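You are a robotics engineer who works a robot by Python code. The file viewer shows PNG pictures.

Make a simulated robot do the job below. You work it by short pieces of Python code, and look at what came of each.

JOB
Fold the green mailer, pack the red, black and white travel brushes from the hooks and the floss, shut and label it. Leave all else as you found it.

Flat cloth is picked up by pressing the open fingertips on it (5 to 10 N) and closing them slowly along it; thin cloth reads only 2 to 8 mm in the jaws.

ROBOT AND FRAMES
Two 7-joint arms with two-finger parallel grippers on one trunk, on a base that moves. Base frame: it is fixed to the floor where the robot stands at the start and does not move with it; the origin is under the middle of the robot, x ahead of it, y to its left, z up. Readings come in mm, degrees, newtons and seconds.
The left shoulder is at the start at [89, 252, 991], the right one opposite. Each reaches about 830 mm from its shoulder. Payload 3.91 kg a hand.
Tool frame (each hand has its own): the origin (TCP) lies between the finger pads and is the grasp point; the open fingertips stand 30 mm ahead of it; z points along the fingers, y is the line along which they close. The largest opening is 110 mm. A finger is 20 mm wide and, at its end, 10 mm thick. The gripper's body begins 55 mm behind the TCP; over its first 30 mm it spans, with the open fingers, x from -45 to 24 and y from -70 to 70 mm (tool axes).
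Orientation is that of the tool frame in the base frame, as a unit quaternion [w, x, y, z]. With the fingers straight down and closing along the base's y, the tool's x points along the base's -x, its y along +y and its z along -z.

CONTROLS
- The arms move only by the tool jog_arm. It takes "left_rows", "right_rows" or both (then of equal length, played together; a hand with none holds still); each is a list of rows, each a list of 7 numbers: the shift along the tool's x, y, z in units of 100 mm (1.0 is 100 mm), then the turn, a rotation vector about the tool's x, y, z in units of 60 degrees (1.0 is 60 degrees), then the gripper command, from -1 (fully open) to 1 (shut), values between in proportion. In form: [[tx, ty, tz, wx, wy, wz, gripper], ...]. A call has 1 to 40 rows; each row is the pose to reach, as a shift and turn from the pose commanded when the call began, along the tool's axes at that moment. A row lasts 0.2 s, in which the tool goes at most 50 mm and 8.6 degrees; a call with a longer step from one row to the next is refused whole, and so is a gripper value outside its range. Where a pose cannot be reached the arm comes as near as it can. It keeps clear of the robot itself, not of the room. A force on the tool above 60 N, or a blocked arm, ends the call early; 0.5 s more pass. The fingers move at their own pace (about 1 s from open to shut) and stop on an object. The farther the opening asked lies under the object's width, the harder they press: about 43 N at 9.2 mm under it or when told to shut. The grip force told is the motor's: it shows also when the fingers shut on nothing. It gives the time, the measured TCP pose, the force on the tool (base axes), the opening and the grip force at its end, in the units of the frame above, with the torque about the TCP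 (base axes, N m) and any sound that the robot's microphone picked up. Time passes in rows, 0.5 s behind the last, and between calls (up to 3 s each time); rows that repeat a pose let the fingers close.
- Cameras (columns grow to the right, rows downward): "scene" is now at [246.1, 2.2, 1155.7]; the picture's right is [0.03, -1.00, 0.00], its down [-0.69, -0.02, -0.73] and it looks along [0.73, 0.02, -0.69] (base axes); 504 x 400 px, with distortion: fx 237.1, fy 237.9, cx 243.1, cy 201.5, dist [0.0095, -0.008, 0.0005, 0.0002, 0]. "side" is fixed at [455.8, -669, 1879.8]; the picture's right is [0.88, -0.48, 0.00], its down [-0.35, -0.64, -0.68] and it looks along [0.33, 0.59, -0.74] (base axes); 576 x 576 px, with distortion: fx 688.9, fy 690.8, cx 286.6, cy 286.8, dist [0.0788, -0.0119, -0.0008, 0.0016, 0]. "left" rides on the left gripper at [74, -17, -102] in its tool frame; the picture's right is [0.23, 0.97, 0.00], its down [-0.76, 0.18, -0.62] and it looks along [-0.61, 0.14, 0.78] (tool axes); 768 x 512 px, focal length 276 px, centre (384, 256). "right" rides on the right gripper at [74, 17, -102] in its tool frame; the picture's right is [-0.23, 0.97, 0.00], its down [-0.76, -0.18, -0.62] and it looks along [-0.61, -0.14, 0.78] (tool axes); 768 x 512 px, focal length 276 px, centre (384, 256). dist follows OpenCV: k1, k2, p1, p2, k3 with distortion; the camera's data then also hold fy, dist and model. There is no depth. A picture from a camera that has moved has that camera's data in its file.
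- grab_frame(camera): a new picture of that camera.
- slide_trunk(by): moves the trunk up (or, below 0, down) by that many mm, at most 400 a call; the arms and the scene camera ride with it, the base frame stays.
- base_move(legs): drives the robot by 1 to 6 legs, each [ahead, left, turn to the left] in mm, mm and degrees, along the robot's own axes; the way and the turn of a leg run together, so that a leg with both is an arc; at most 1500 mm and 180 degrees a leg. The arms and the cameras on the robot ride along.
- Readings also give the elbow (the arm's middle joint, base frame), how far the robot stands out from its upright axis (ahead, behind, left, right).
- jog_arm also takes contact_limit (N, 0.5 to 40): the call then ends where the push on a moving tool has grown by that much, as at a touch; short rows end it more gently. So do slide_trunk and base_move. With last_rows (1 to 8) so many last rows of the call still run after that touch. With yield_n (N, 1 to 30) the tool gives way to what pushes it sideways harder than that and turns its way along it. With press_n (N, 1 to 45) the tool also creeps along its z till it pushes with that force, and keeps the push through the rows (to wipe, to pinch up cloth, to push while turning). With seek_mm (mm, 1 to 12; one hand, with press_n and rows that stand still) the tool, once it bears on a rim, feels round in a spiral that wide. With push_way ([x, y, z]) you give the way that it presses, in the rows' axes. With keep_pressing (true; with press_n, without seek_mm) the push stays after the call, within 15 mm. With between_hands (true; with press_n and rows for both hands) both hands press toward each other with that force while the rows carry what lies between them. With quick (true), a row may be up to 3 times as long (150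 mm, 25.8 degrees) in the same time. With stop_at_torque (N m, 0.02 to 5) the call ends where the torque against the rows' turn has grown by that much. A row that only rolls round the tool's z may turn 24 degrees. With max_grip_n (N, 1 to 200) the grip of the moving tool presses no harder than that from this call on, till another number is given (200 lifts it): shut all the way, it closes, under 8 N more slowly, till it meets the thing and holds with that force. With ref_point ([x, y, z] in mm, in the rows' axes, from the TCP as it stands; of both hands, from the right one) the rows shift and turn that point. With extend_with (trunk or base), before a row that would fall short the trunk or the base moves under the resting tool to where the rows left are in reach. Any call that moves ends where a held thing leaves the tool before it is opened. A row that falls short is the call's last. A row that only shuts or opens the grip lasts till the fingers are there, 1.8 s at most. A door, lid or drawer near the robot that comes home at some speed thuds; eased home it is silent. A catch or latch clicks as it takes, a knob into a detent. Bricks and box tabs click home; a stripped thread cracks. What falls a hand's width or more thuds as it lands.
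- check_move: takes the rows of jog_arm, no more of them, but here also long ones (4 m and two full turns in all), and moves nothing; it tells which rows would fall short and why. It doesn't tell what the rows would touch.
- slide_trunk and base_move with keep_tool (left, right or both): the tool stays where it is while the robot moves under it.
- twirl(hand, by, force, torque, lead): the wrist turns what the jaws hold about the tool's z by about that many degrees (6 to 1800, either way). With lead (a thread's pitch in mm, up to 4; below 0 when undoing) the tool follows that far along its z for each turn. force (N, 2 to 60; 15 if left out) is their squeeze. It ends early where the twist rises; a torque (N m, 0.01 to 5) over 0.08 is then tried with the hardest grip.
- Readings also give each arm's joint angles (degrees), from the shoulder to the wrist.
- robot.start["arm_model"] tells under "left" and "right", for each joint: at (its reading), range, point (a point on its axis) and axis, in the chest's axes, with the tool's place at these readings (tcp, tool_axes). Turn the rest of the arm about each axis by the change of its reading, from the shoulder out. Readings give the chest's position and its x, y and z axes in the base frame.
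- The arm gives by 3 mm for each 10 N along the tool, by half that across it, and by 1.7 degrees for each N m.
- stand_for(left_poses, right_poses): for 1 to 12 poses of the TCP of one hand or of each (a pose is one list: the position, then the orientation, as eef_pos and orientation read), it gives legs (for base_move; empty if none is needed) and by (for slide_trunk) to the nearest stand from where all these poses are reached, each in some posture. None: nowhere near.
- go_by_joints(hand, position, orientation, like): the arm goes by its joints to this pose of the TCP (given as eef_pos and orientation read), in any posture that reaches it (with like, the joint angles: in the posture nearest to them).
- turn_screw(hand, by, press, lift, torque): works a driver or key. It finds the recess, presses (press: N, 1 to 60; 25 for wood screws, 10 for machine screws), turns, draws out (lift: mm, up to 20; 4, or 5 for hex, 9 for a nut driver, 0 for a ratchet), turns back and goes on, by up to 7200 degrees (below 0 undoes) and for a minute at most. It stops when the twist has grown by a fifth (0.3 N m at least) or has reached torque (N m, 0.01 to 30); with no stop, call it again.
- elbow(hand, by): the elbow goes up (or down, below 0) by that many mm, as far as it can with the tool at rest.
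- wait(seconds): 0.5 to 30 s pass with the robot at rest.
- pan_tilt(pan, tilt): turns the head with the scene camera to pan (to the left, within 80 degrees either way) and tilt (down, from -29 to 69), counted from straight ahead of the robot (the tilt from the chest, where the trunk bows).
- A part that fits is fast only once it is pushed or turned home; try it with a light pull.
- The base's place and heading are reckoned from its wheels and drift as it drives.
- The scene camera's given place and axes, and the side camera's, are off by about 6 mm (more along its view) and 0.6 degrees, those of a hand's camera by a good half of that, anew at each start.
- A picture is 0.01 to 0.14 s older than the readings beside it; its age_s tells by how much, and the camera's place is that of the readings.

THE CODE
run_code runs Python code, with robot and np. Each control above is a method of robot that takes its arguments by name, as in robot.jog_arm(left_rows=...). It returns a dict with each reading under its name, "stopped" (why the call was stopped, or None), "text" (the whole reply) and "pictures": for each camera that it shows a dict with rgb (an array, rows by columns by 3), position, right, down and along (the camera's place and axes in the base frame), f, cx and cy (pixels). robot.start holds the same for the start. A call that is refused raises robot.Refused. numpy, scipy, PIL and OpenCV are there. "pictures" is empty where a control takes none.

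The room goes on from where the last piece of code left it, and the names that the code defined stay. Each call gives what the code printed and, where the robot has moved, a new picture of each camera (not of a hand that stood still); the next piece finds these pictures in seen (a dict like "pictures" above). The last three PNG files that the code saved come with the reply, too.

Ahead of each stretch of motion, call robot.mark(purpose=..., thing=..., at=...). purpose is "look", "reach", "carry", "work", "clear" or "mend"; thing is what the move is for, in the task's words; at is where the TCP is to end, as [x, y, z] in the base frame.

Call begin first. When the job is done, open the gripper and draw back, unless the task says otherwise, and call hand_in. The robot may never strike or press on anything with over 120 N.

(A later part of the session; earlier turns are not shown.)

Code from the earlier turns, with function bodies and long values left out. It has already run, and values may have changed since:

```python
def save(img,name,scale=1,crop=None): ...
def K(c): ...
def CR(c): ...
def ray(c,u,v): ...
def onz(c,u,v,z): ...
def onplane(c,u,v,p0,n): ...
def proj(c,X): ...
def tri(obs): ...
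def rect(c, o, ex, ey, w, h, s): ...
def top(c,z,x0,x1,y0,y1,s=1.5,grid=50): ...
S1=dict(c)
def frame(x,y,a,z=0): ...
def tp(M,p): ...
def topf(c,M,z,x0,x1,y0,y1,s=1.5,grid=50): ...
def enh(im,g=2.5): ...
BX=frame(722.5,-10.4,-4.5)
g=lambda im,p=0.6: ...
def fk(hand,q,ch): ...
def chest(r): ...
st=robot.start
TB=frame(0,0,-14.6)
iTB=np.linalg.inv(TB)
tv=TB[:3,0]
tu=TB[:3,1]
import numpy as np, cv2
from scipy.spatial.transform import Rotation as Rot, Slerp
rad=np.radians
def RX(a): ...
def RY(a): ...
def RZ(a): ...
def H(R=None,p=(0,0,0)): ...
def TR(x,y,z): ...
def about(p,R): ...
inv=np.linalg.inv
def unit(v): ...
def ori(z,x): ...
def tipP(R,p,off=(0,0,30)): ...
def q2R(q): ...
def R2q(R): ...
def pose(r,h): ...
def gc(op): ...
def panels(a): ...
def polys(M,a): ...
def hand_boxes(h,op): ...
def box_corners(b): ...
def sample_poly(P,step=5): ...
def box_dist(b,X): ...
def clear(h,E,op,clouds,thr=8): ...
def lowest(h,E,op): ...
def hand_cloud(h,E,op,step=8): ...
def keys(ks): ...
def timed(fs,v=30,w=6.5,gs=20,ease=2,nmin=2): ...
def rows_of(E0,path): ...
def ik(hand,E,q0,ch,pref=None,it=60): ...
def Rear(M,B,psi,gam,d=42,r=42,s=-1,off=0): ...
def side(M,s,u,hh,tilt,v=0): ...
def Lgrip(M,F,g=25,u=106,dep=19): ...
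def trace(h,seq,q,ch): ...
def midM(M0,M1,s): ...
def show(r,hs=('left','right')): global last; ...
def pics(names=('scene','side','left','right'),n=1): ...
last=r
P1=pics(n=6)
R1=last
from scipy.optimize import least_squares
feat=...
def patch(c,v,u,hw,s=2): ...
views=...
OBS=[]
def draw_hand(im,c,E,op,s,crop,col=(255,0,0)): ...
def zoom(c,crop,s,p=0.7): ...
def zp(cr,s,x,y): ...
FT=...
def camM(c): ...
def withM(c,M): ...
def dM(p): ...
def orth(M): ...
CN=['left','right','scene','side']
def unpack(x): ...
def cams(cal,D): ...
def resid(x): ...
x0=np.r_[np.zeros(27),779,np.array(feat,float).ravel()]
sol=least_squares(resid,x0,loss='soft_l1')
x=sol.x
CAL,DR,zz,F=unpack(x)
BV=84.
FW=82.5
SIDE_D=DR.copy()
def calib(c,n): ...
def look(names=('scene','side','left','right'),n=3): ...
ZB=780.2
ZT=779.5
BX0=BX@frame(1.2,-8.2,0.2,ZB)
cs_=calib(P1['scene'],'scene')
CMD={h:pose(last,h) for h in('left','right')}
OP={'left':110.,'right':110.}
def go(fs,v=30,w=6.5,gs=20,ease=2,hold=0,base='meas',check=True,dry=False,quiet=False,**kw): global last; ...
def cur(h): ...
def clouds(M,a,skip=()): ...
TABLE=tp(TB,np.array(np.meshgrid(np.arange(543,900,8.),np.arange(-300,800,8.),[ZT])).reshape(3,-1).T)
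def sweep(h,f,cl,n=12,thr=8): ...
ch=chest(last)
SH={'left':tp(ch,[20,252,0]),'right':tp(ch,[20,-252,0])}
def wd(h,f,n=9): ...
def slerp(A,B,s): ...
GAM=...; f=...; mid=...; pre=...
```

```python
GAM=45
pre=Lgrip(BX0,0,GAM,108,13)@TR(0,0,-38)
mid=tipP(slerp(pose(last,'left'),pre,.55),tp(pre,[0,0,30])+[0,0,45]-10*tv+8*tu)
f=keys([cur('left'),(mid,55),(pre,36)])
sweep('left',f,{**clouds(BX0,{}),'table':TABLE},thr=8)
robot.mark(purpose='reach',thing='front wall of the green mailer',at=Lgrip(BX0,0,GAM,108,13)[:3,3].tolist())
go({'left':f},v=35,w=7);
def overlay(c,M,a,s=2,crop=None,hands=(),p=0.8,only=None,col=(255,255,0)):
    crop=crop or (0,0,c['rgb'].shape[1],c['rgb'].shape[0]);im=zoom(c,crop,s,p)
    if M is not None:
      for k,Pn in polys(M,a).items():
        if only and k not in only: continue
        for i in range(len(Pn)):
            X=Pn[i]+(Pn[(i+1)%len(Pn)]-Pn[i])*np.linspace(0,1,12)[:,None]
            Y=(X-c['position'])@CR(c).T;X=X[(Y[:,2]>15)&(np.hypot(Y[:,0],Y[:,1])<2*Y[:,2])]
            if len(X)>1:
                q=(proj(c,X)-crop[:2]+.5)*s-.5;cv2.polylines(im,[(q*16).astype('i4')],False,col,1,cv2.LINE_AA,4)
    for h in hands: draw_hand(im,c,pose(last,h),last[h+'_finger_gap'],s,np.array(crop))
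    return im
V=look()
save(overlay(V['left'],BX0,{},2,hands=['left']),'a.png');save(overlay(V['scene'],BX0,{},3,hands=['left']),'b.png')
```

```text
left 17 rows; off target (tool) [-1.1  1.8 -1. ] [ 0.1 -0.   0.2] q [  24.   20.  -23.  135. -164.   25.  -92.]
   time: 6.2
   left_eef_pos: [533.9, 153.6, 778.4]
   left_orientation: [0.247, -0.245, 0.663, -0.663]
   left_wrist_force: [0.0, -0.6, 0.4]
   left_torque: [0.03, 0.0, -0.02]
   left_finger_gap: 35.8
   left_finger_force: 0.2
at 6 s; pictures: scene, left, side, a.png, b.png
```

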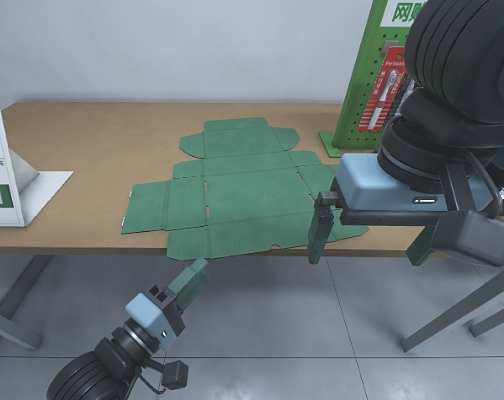

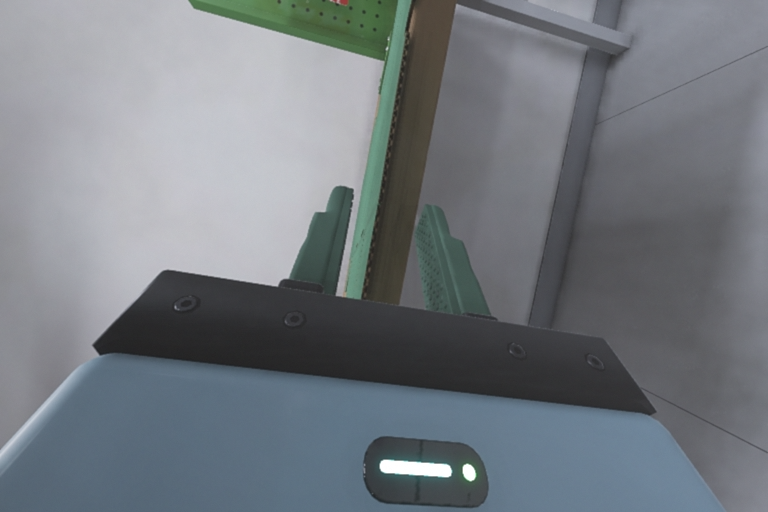

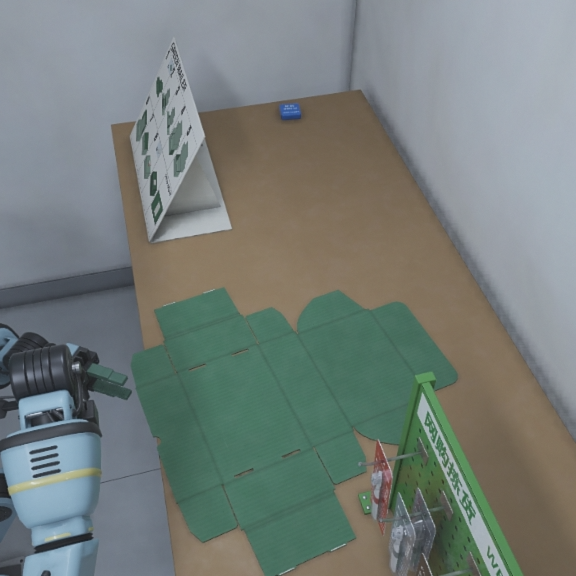

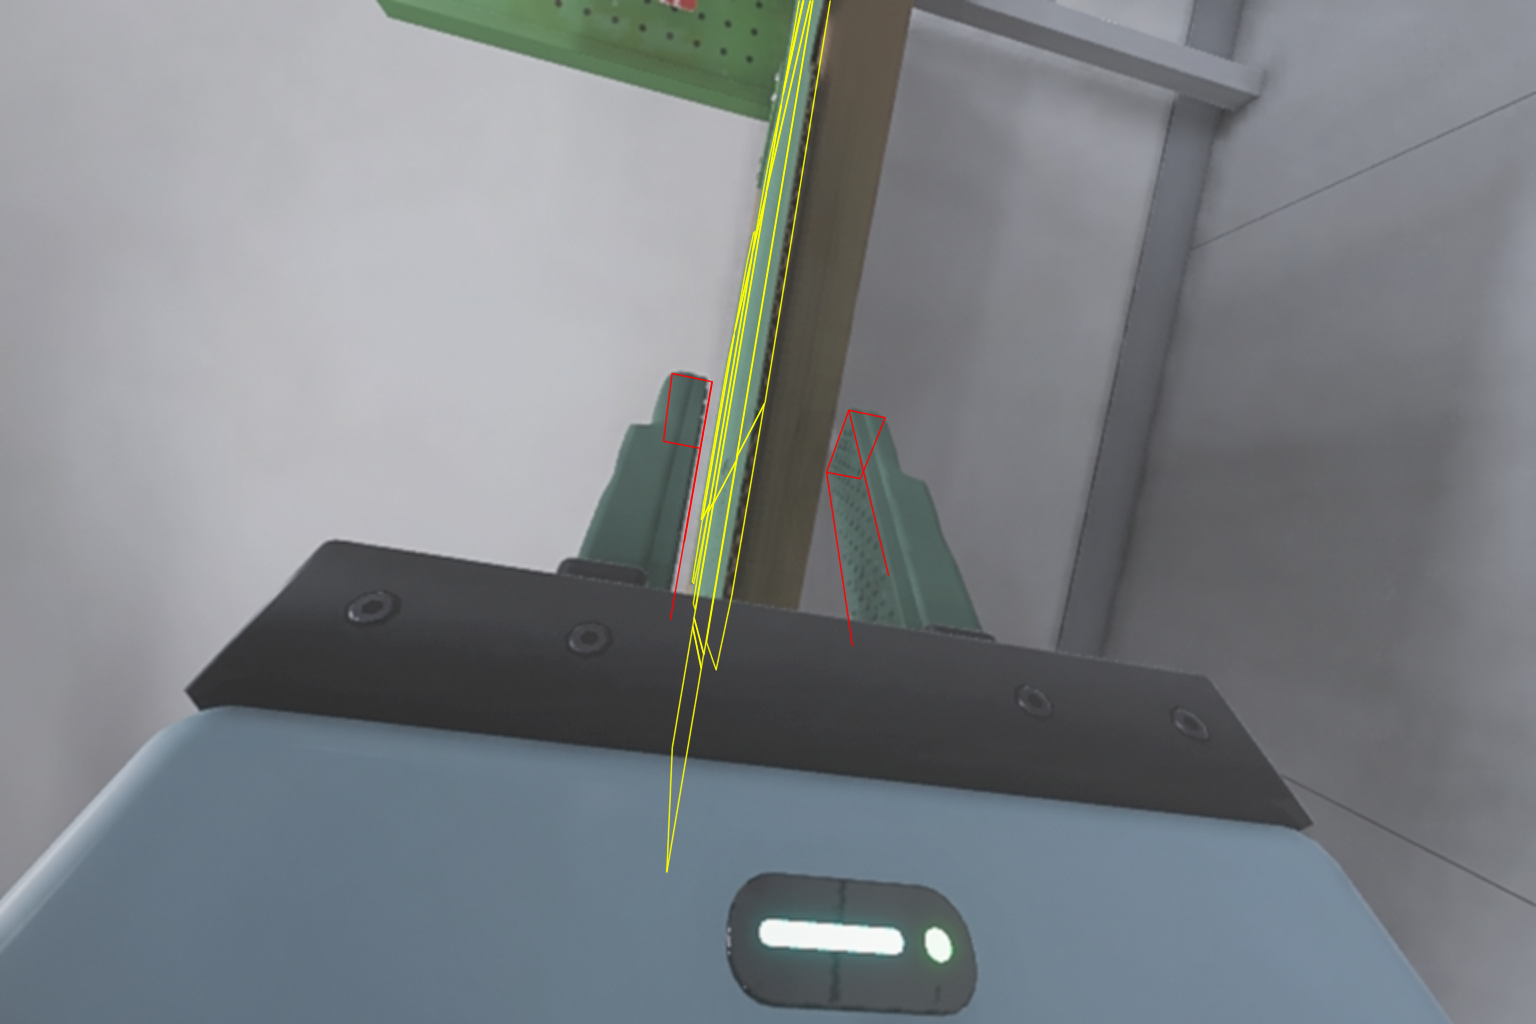

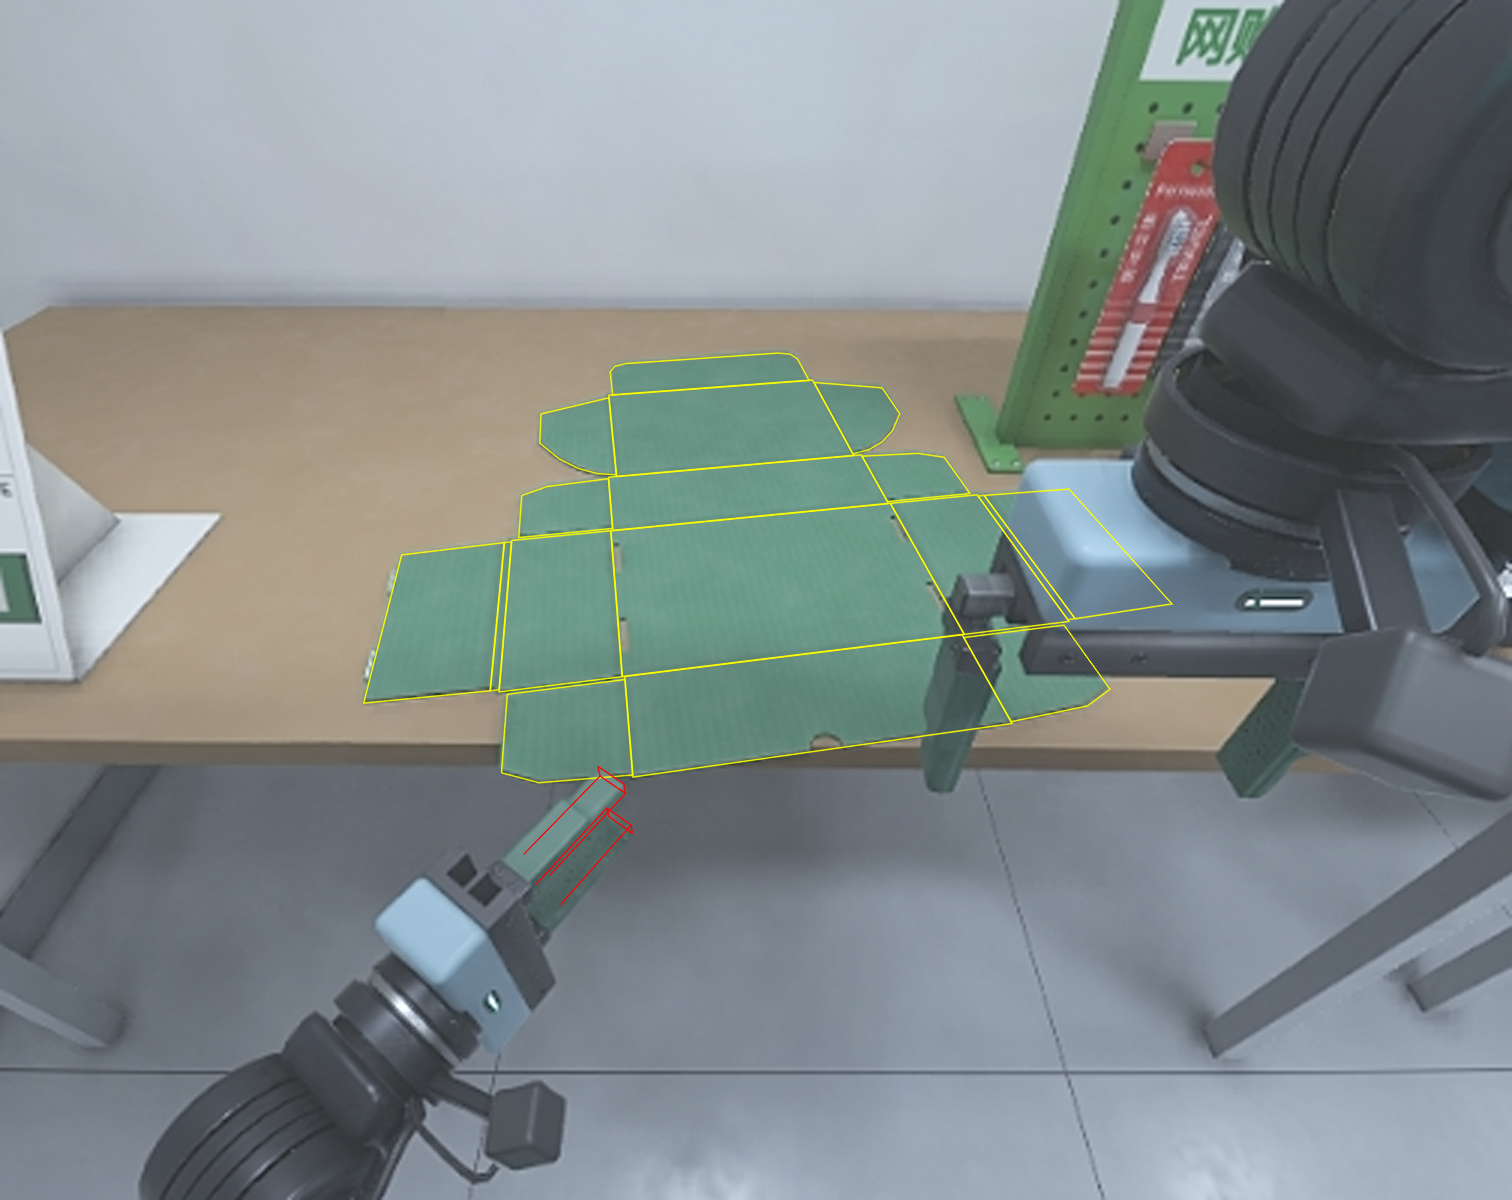

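```python
c=V['left']
im=rect(c,tp(BX0,[-BV-FW,130,12]),-BX0[:3,1],[0,0,-1],130,24,10).copy()
for z in (-2,0,2): cv2.line(im,(0,(12-z)*10),(40,(12-z)*10),(255,0,0),1)
save(im,'a.png')
BX1=TB@frame(581,235,0,ZB)
def sm(s,a=0,b=1):
    t=np.clip((s-a)/(b-a),0,1);return t*t*(3-2*t)
def f(s): return Lgrip(midM(BX0,BX1,sm(s,.15,1)),90*s,GAM,108,13),0
seq=[Lgrip(BX0,0,GAM,108,13)]+[f(s)[0] for s in np.linspace(0,1,12)]+[Lgrip(BX1,a,GAM,108,13) for a in(105,120,135,90)]
print(robot.check_move(left_rows=rows_of(pose(last,'left'),[(E,20) for E in seq]))['text'])
print(wd('left',f))
print([tp(inv(BX0),tp(TB,[541.5,u,ZT])) for u in (240,260,280)])
```

```text
every row is in reach
[325. 301. 286. 276. 275. 287. 310. 343. 383.]
[array([-146.7,  103.7,   -0.7]), array([-143.2,  123.4,   -0.7]), array([-139.6,  143.1,   -0.7])]
at 6 s; pictures: scene, side, a.png
```

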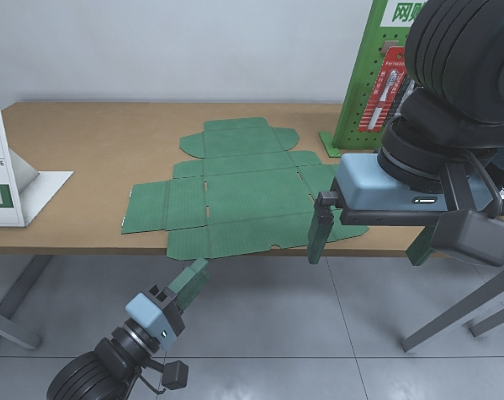

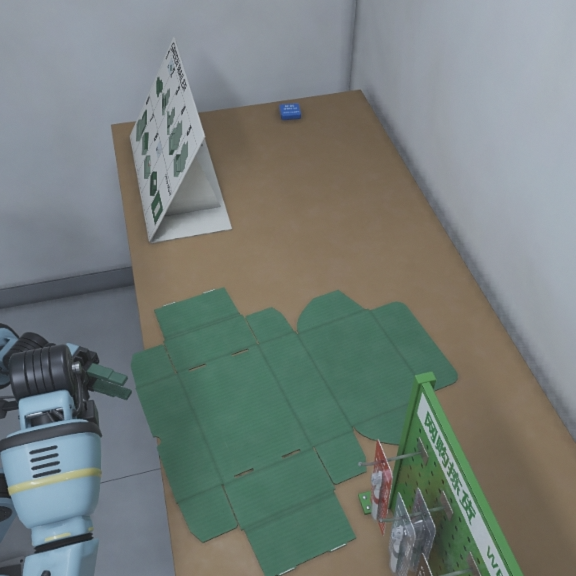

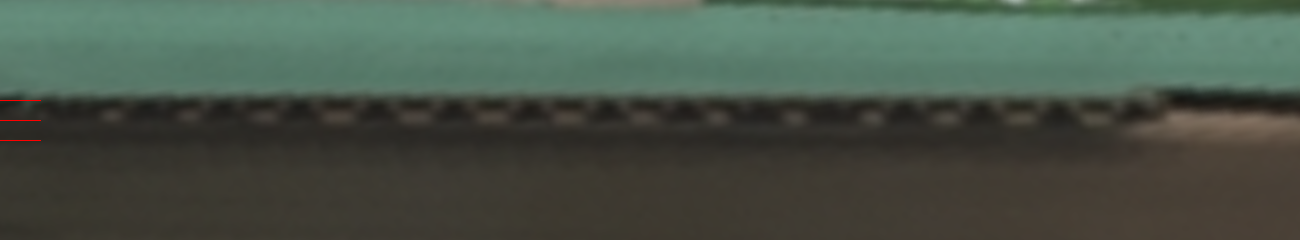

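```python
ZB=781.1;ZT=779.8;BX0[2,3]=ZB;BX1[2,3]=ZB;TABLE[:,2]=ZT
G=Lgrip(BX0,0,GAM,108,13)
go({'left':keys([cur('left'),(G,16)])},v=16,ease=1,contact_limit=6);
print(tp(inv(BX0),tp(pose(last,'left'),[0,0,30])))
if not last['stopped']:
    r=robot.jog_arm(left_rows=[[0,0,0,0,0,0,1]]*2);show(r,['left']);OP['left']=0
V=look()
save(overlay(V['scene'],BX0,{},4,(100,150,380,330),hands=['left']),'b.png')
```

```text
left 4 rows; off target (tool) [ 0.8 -1.1  2.6] [ 0.3  0.1 -0.2] q [  28.    9.  -22.  130. -156.   30. -106.]
   time: 8.4
   left_eef_pos: [559.6, 120.8, 782.2]
   left_orientation: [-0.245, 0.246, -0.661, 0.665]
   left_wrist_force: [0.1, 0.0, -0.5]
   left_torque: [0.01, 0.01, -0.01]
   left_finger_gap: 16.2
   left_finger_force: 0.1
[-152.3  105.6    1.2]
   time: 9.2
   left_eef_pos: [559.5, 120.8, 782.1]
   left_orientation: [-0.245, 0.247, -0.662, 0.664]
   left_wrist_force: [-0.5, -0.6, 0.5]
   left_mean force: [0.04, -0.03, 0.05]
   left_torque: [0.1, -0.01, 0.01]
   left_finger_gap: 2.4
   left_finger_force: 42.6
at 9 s; pictures: scene, left, side, b.png
```

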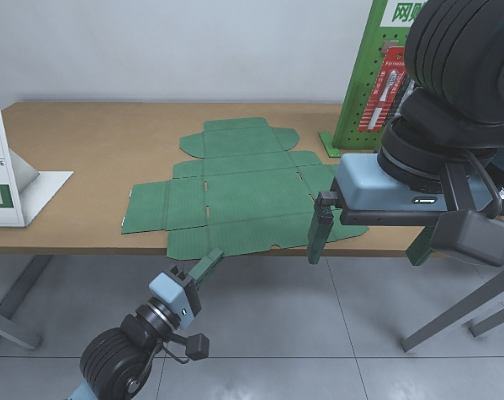

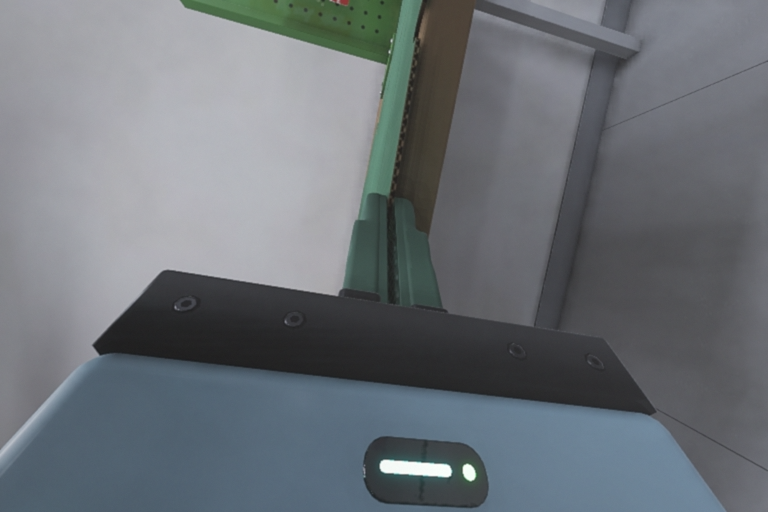

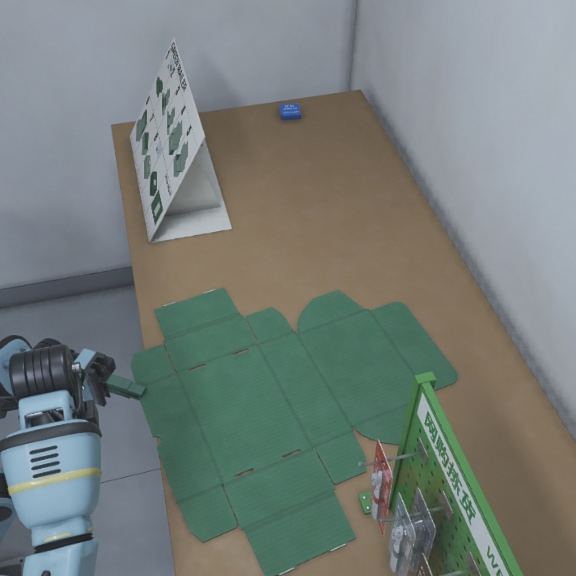

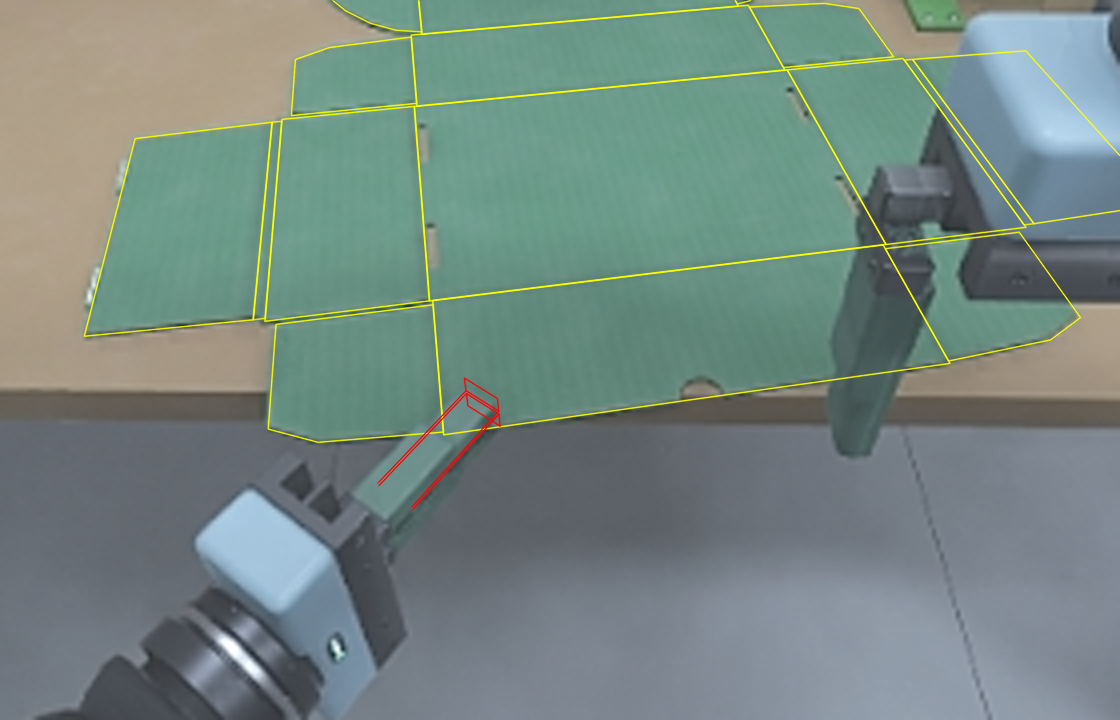

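```python
CMD['left']=G@TR(1.1,-1.6,1.3)
go.__defaults__=(30,6.5,20,2,0,'cmd',True,False,False)
GU,GD=105.8,14.0
def LG(M,F): return TR(0,0,1.5*min(1,np.sin(rad(min(F,90)))+.5))@Lgrip(M,F,GAM,GU,GD)
def f(s):
    F=118*s
    return LG(midM(BX0,BX1,sm(F,10,105)),F),0
robot.mark(purpose='work',thing='front wall of the green mailer',at=f(1)[0][:3,3].tolist())
go({'left':f},v=16,w=5,hold=2);
A_={'F':118}
V=look()
save(overlay(V['side'],BX1,A_,3,(60,220,460,576)),'a.png');save(overlay(V['scene'],BX1,A_,3,hands=['left']),'b.png')
```

```text
left 28 rows; off target (tool) [ 2.   1.  -1.9] [ 0.1 -0.1  0.2] q [ 90.  36. -34.  92. -70. 102. -25.]
   time: 14.9
   left_eef_pos: [613.3, 214.3, 864.7]
   left_orientation: [-0.429, -0.621, 0.654, -0.051]
   left_wrist_force: [1.3, -1.1, 5.5]
   left_mean force: [1.51, -0.92, 6.24]
   left_torque: [0.07, -0.19, -0.07]
   left_finger_gap: 2.4
   left_finger_force: 43.2
at 15 s; pictures: scene, left, side, a.png, b.png
```

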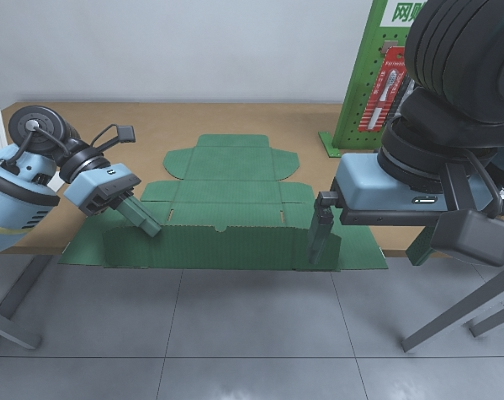

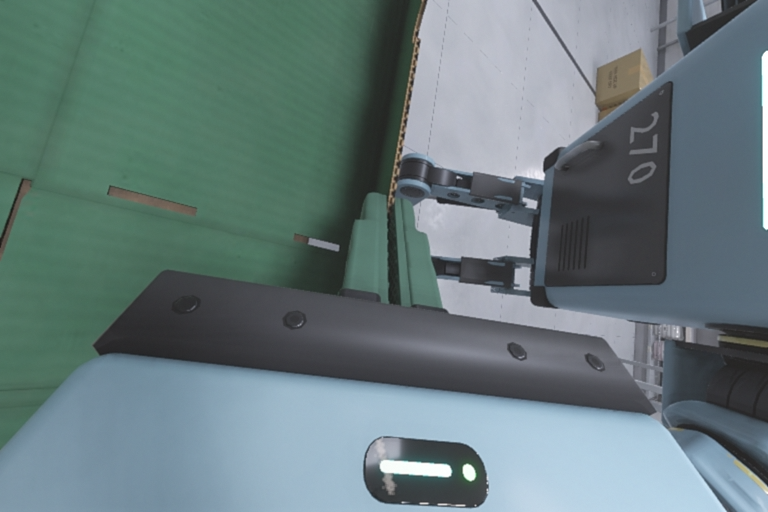

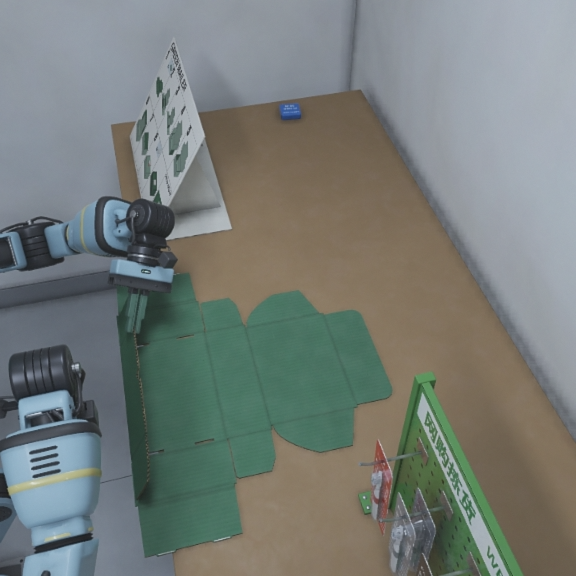

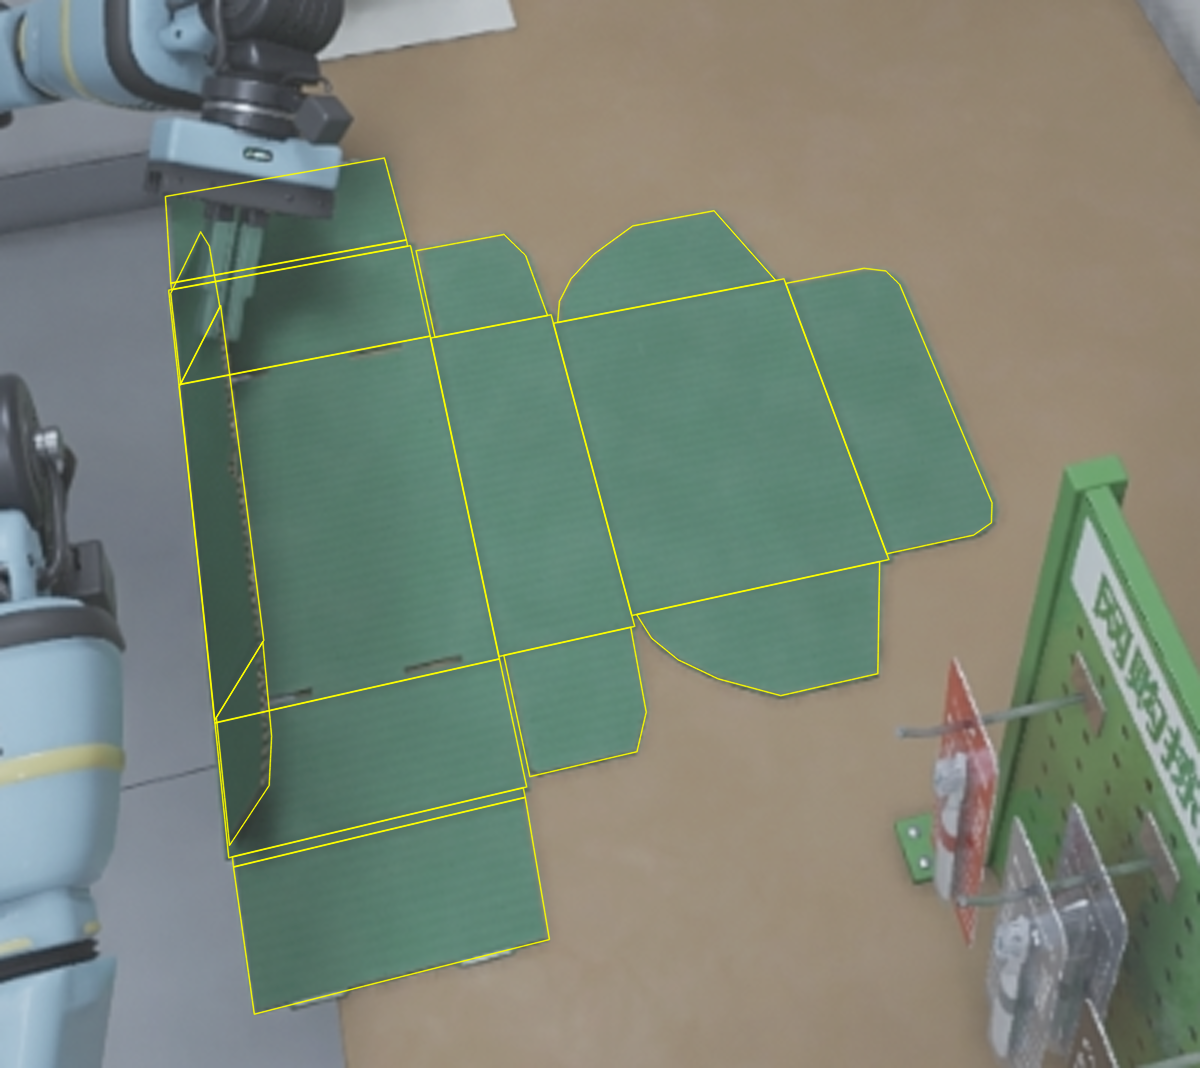

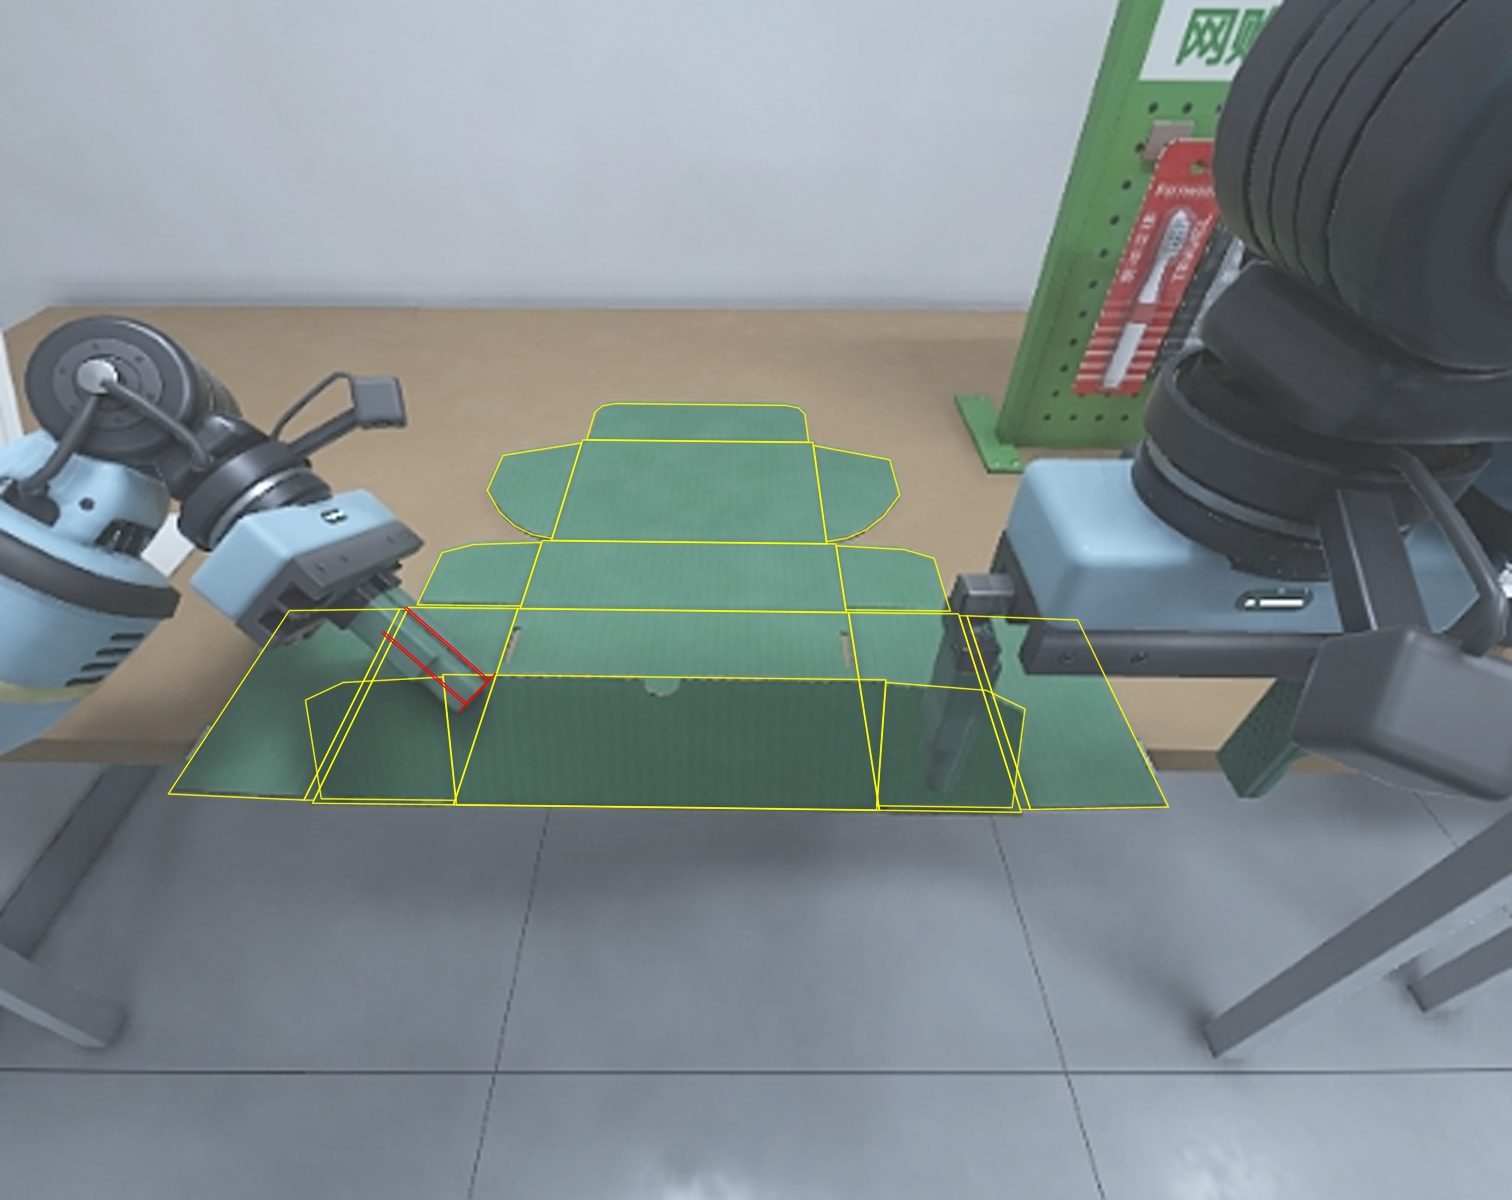

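```python
HINGE={'base':(0,1,2,3),'F':(0,1,3),'B':(0,1,2,3),'L':(0,1,2,3),'T':(0,),'Fel':(4,),'Fer':(4,),'Bel':(4,),'Ber':(4,),'Wl':(6,),'Wr':(6,),'Ol':(0,2),'Or':(0,2),'Sl':(0,1,2,3),'Sr':(0,1,2,3),'Il':(0,),'Ir':(0,)}
def bodyM(a,M0):
    g=lambda k:a.get(k,0.)
    return M0@TR(g('x'),g('y'),g('z'))@H(RZ(g('yaw'))@RY(-g('tilt'))@RX(g('roll')))
def edge_pts(M,a,sel,step=7,crease=()):
    P=polys(M,a);X=[];D=[];N=[]
    for k in sel:
        p=P[k];loc=np.array(panels({})[k][1],float)
        for i in range(len(p)):
            if i in HINGE[k] and (k,i) not in crease: continue
            j=(i+1)%len(p);n=int(np.linalg.norm(loc[j]-loc[i])/step)
            for t in (np.arange(n)+.5)/max(n,1): X.append(p[i]+(p[j]-p[i])*t);D.append(unit(p[j]-p[i]));N.append(k)
    return np.array(X),np.array(D),N
def visible(c,X,M,a,name):
    o=c['position'];vis=np.ones(len(X),bool);d=X-o;Ln=np.linalg.norm(d,axis=1)
    for k,(T,p) in panels(a).items():
        iT=inv(M@T);o2=tp(iT,o);d2=d@iT[:3,:3].T
        with np.errstate(all='ignore'): t=-o2[2]/d2[:,2]
        q=o2[:2]+d2[:,:2]*t[:,None];cnt=np.array(p,'f4')
        for i in np.where((t>0)&((1-t)*Ln>4)&vis)[0]:
            if cv2.pointPolygonTest(cnt,(float(q[i,0]),float(q[i,1])),True)>-2: vis[i]=False
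    for h in('left','right'):
        iE=inv(pose(last,h));o2=tp(iE,o);d2=d@iE[:3,:3].T
        for n,b in hand_boxes(h,last[h+'_finger_gap']).items():
            if name==h and n in('cam','fl','wr','conn'): continue
            lo=np.array([q[0] for q in b])-4;hi=np.array([q[1] for q in b])+4
            with np.errstate(all='ignore'): t0=(lo-o2)/d2;t1=(hi-o2)/d2
            tn=np.minimum(t0,t1).max(1);tf=np.maximum(t0,t1).min(1);vis&=~((tn<tf)&(tn<1)&(tf>0))
        pts=fk(h,last[h+'_joint angles'],chest(last))[1]
        if name!=h:
          for A0,B0 in((pts[1],pts[3]),(pts[3],pts[5])):
            for s in np.linspace(0,1,8):
                p=A0+(B0-A0)*s;t=((p-o)@d.T)/Ln**2;dist=np.linalg.norm(o+d*t[:,None]-p,axis=1);vis&=~((dist<70)&(t>0)&(t<1))
    Y=d@CR(c).T;vis&=Y[:,2]>20
    uv=proj(c,X);hh,ww=c['rgb'].shape[:2];vis&=(uv[:,0]>6)&(uv[:,0]<ww-6)&(uv[:,1]>6)&(uv[:,1]<hh-6)&(np.hypot(Y[:,0],Y[:,1])<2*Y[:,2])
    return vis
def fit(V,M0,a0,free,sel=None,cams=None,R=(10,6,4,3),crease=(),prior=30):
    a=dict(a0);sel=sel or list(HINGE);cams=cams or list(V)
    for k in free: a.setdefault(k,0.)
    st0=np.array([a[k] for k in free])
    for rr in R:
        M=bodyM(a,M0);X,D,N=edge_pts(M,a,sel,crease=crease);data=[]
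        for n in cams:
            c=V[n];vi=np.where(visible(c,X,M,a,n))[0]
            if len(vi)<3: continue
            uv=proj(c,X[vi]);t=proj(c,X[vi]+D[vi])-uv;t/=np.linalg.norm(t,axis=1)[:,None]+1e-9;nn=np.c_[-t[:,1],t[:,0]]
            sc=c['f']/((X[vi]-c['position'])@c['along']);im=np.log(c['rgb'].astype('f4')+12)
            ss=np.linspace(-1,1,41)[None]*np.maximum(rr*sc,2)[:,None]
            def samp(off):
                acc=0
                for e in(-1.5,0,1.5):
                    p=uv[:,None]+nn[:,None]*(ss+off)[...,None]+t[:,None]*e
                    acc=acc+cv2.remap(im,p[...,0].astype('f4'),p[...,1].astype('f4'),cv2.INTER_LINEAR)
                return acc/3
            w_=np.maximum(1,1.8*sc)[:,None];dd=samp(w_)-samp(-w_);gm=np.linalg.norm(dd-.75*dd.mean(2,keepdims=True),axis=2)
            k=gm.argmax(1);ok=(k>0)&(k<40)&(gm.max(1)>0.04);off=ss[np.arange(len(k)),k]
            data.append((c,vi[ok],(uv+nn*off[:,None])[ok],nn[ok],np.sqrt(.5**2+(1.2*sc[ok])**2),n))
        def res(x):
            b={**a,**dict(zip(free,x))};X=edge_pts(bodyM(b,M0),b,sel,crease=crease)[0]
            return np.r_[np.concatenate([((proj(c,X[vi])-uv)*nn).sum(1)/sg for c,vi,uv,nn,sg,n in data if len(vi)]),(x-st0)/prior]
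        s=least_squares(res,[a[k] for k in free],loss='cauchy',max_nfev=15);a.update(zip(free,s.x))
    sd=np.sqrt(np.diag(inv(s.jac.T@s.jac)))
    print({k:f'{a[k]:.1f}±{e:.1f}' for k,e in zip(free,sd)},{d[5]:len(d[1]) for d in data},'inl',round(float((abs(s.fun)<1.5).mean()),2))
    return a
a=fit(V,BX1,{'F':118},['x','y','z','yaw','tilt','F','Fer','Fel'],cams=['scene','side','left'])
def wrench(h,M,p,r=None):
    r=r or last;F=np.array(r.get(h+'_mean force',r[h+'_wrist_force']));T=np.array(r[h+'_torque'])
    T=T+np.cross((np.array(r[h+'_eef_pos'])-tp(M,p))/1000,F);return (M[:3,:3].T@F).round(2).tolist(),(M[:3,:3].T@T).round(3).tolist()
print(wrench('left',BX1,[-BV,0,0]))
print('pack corner',[ (tp(iTB,X),e) for X,e in [tri([(V['scene'],1168/3,142/3),(V['side'],378,440.5)]),tri([(V['scene'],1073/3,392/3),(V['side'],371.5,503)])]])
save(zoom(V['scene'],(330,20,430,160),8),'a.png')
```

```text
{'x': '1.1±0.2', 'y': '0.9±0.2', 'z': '-0.9±0.2', 'yaw': '-0.3±0.0', 'tilt': '0.2±0.1', 'F': '116.4±0.3', 'Fer': '-2.6±0.4', 'Fel': '-1.5±0.6'} {'scene': 304, 'side': 355, 'left': 20} inl 0.9
([1.69, -0.51, 6.24], [0.951, -0.29, -0.307])
pack corner [(array([ 851.2, -100.8, 1052.5]), [0.7, 0.7]), (array([ 859.5, -102. ,  863.4]), [0.6, 0.6])]
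at 15 s; pictures: a.png
```

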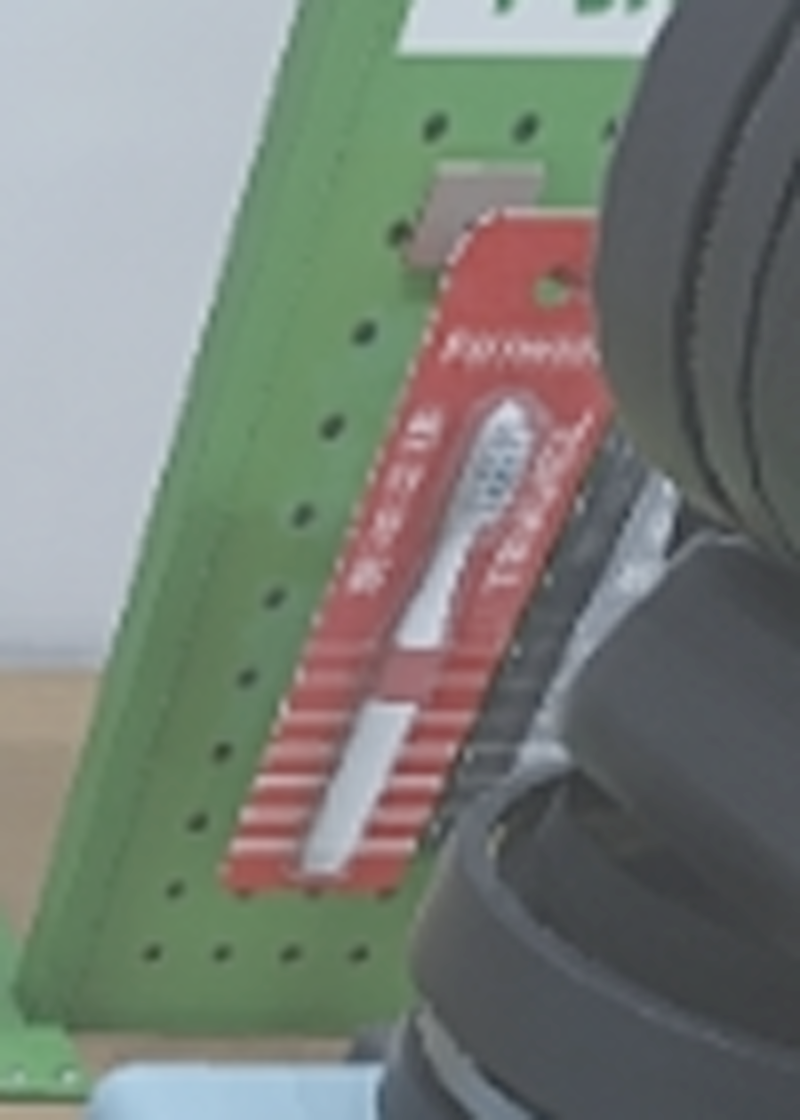

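```python
def grid(a,b,c,st=12):
    return tp(TB,np.array(np.meshgrid(*[np.linspace(q[0],q[1],int(abs(q[1]-q[0])/st)+2) for q in(a,b,c)])).reshape(3,-1).T)
PACKS=grid((812,860),(-520,-98),(855,1055),15);BOARD=grid((900,930),(-520,-42),(780,1150),15)
CARD=np.vstack([tp(TB,np.array([[588+151*t,u,780+265*t] for t in np.linspace(0,1,25) for u in np.arange(655,1090,12.)])),tp(TB,np.array([[780-41*t,u,780+265*t] for t in np.linspace(0,1,25) for u in np.arange(655,1090,12.)]))])
ENV={'table':TABLE,'packs':PACKS,'board':BOARD,'card':CARD}
BX1=BX1@TR(1.1,0.9,0)@H(RZ(-0.3))
print(tp(iTB,BX1[:3,3]))
def tiltM(t,M=None):
    M=BX1 if M is None else M
    return TB@about([542,0,ZT],RY(-t))@iTB@M
def Lg(M,F,dz=1.2): return M@TR(0,0,dz)@inv(M)@Lgrip(M,F,GAM,GU,GD)
# actual grip relative to the wall as fitted now
GL=inv(bodyM({'z':-0.3},BX1)@panels({'F':117.5})['F'][0])@pose(last,'left')
print(GL.round(2), inv(panels({})['F'][0])@Lgrip(np.eye(4),0,GAM,GU,GD))
def Lg(M,F): return M@panels({'F':F})['F'][0]@GL
TILT=52
def fL(s):
    return Lg(tiltM(TILT*s),118-23*sm(s,0,.8)),0
Mt=tiltM(TILT)
grip=Rear(Mt,-5,15,40,48,45)
pre=Rear(Mt,-5,10,40,48,45);pre=H(grip[:3,:3],pre[:3,3]+Mt[:3,:3]@np.array([3,-55,6]))
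midR=tipP(slerp(pose(last,'right'),pre,.55),tp(TB,[560,5,950]))
fR=keys([cur('right'),(midR,70),(pre,44)])
cl=lambda s:{**clouds(tiltM(TILT*s),{'F':118-23*sm(s,0,.8),'B':-5*s}),**ENV}
print('R');sweep('right',fR,cl,thr=25)
print('L');sweep('left',fL,lambda s:{k:v for k,v in cl(s).items() if k not in('F','Fel')},thr=20)
print(wd('left',fL),wd('right',fR),tp(iTB,tp(pre,[0,0,30])),tp(iTB,tp(pre,[0,0,-190])))
go({'left':fL,'right':fR},v=25,w=5.5,dry=True);
```

```text
[582.1 235.9 781.1]
[[ -0.7  -0.    0.7 -93.2]
 [ -0.7  -0.   -0.7 125.8]
 [  0.   -1.   -0.   -2.6]
 [  0.    0.    0.    1. ]] [[ -0.7   0.    0.7 -89.7]
 [ -0.7   0.   -0.7 127. ]
 [  0.   -1.    0.    0. ]
 [  0.    0.    0.    1. ]]
R
1.0 [('f-', 'Ber', 24.5)]
L
[488. 459. 421. 376. 332. 296. 271. 258. 251.] [366. 385. 407. 433. 462. 493. 525. 560. 597.] [639.8   7.5 920.8] [ 703.8 -156.  1053.3]
18 rows; left hand would fall short: row 17, 18 (row 17: joint 4 at its end (1 is at the shoulder); short by 4.0 mm and 2.0 degrees; the last pose is in reach with the trunk moved by 50.0 mm; with extend_with the robot looks for a place from which the rows are in reach)
at 15 s; pictures: scene, side
```

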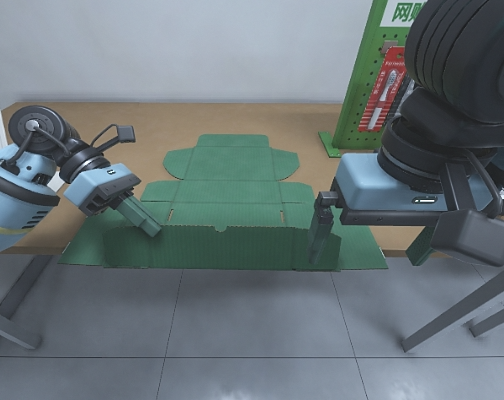

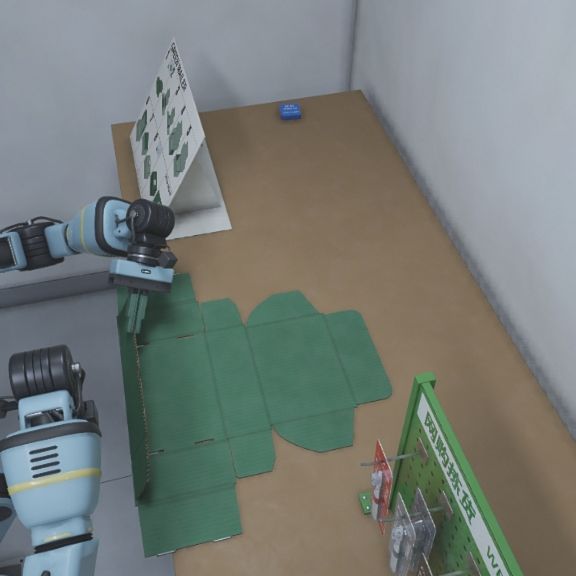

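```python
FT_=103
def fL(s): return Lg(tiltM(TILT*s),117.5-(117.5-FT_)*sm(s,0,.8)),0
CMD['left']=CMD['left']@TR(1.0,0.5,-0.9)   # half of the last residual
CMD['right']=pose(last,'right')
robot.mark(purpose='reach',thing='back wall of the green mailer',at=grip[:3,3].tolist())
go({'left':fL,'right':fR},v=25,w=5.5,hold=2);
V=look()
print(wrench('left',Mt,[-BV,0,0]))
a=fit(V,Mt,{'F':FT_,'B':-4,'L':-2},['x','y','z','yaw','tilt','roll','F','B','L'],R=(16,10,6,4,3))
Mn=bodyM(a,Mt)
save(overlay(V['side'],Mn,a,3,(60,150,460,576),hands=['right']),'a.png');save(overlay(V['scene'],Mn,a,3,hands=['left','right']),'b.png');save(overlay(V['right'],Mn,a,1.5,hands=['right']),'c.png')
```

```text
left 19 rows; off target (tool) [-1.2  2.1 -0.4] [-0.1  0.1 -0.3] q [  48.   56.  -17.  142. -111.   57.  -51.]
right 19 rows; off target (tool) [0.2 0.  2. ] [-0.1  0.3 -0. ] q [ 117.   31.  -54.   54.  119. -106.  -21.]
   time: 19.3
   left_eef_pos: [529.3, 237.5, 815.6]
   left_orientation: [-0.1, -0.434, 0.767, -0.462]
   left_wrist_force: [-3.2, 0.3, 2.7]
   left_mean force: [-3.49, 0.7, 3.77]
   left_torque: [0.1, -0.15, -0.05]
   left_finger_gap: 2.3
   left_finger_force: 42.6
   right_eef_pos: [623.5, -176.3, 937.6]
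   right_orientation: [0.104, -0.315, 0.838, 0.433]
   right_wrist_force: [-0.1, 0.4, 0.2]
   right_mean force: [-0.22, -0.14, 0.06]
   right_torque: [0.01, 0.0, -0.02]
   right_finger_gap: 44.1
   right_finger_force: 0.0
([0.78, -0.2, 5.12], [0.713, -0.131, -0.24])
{'x': '-4.9±0.1', 'y': '-0.8±0.2', 'z': '-1.2±0.2', 'yaw': '0.3±0.0', 'tilt': '-1.8±0.1', 'roll': '-0.1±0.0', 'F': '101.9±0.2', 'B': '-3.7±0.4', 'L': '-0.7±0.4'} {'scene': 315, 'side': 295, 'left': 24, 'right': 126} inl 0.9
at 19 s; pictures: scene, right, left, side, a.png, b.png, c.png
```

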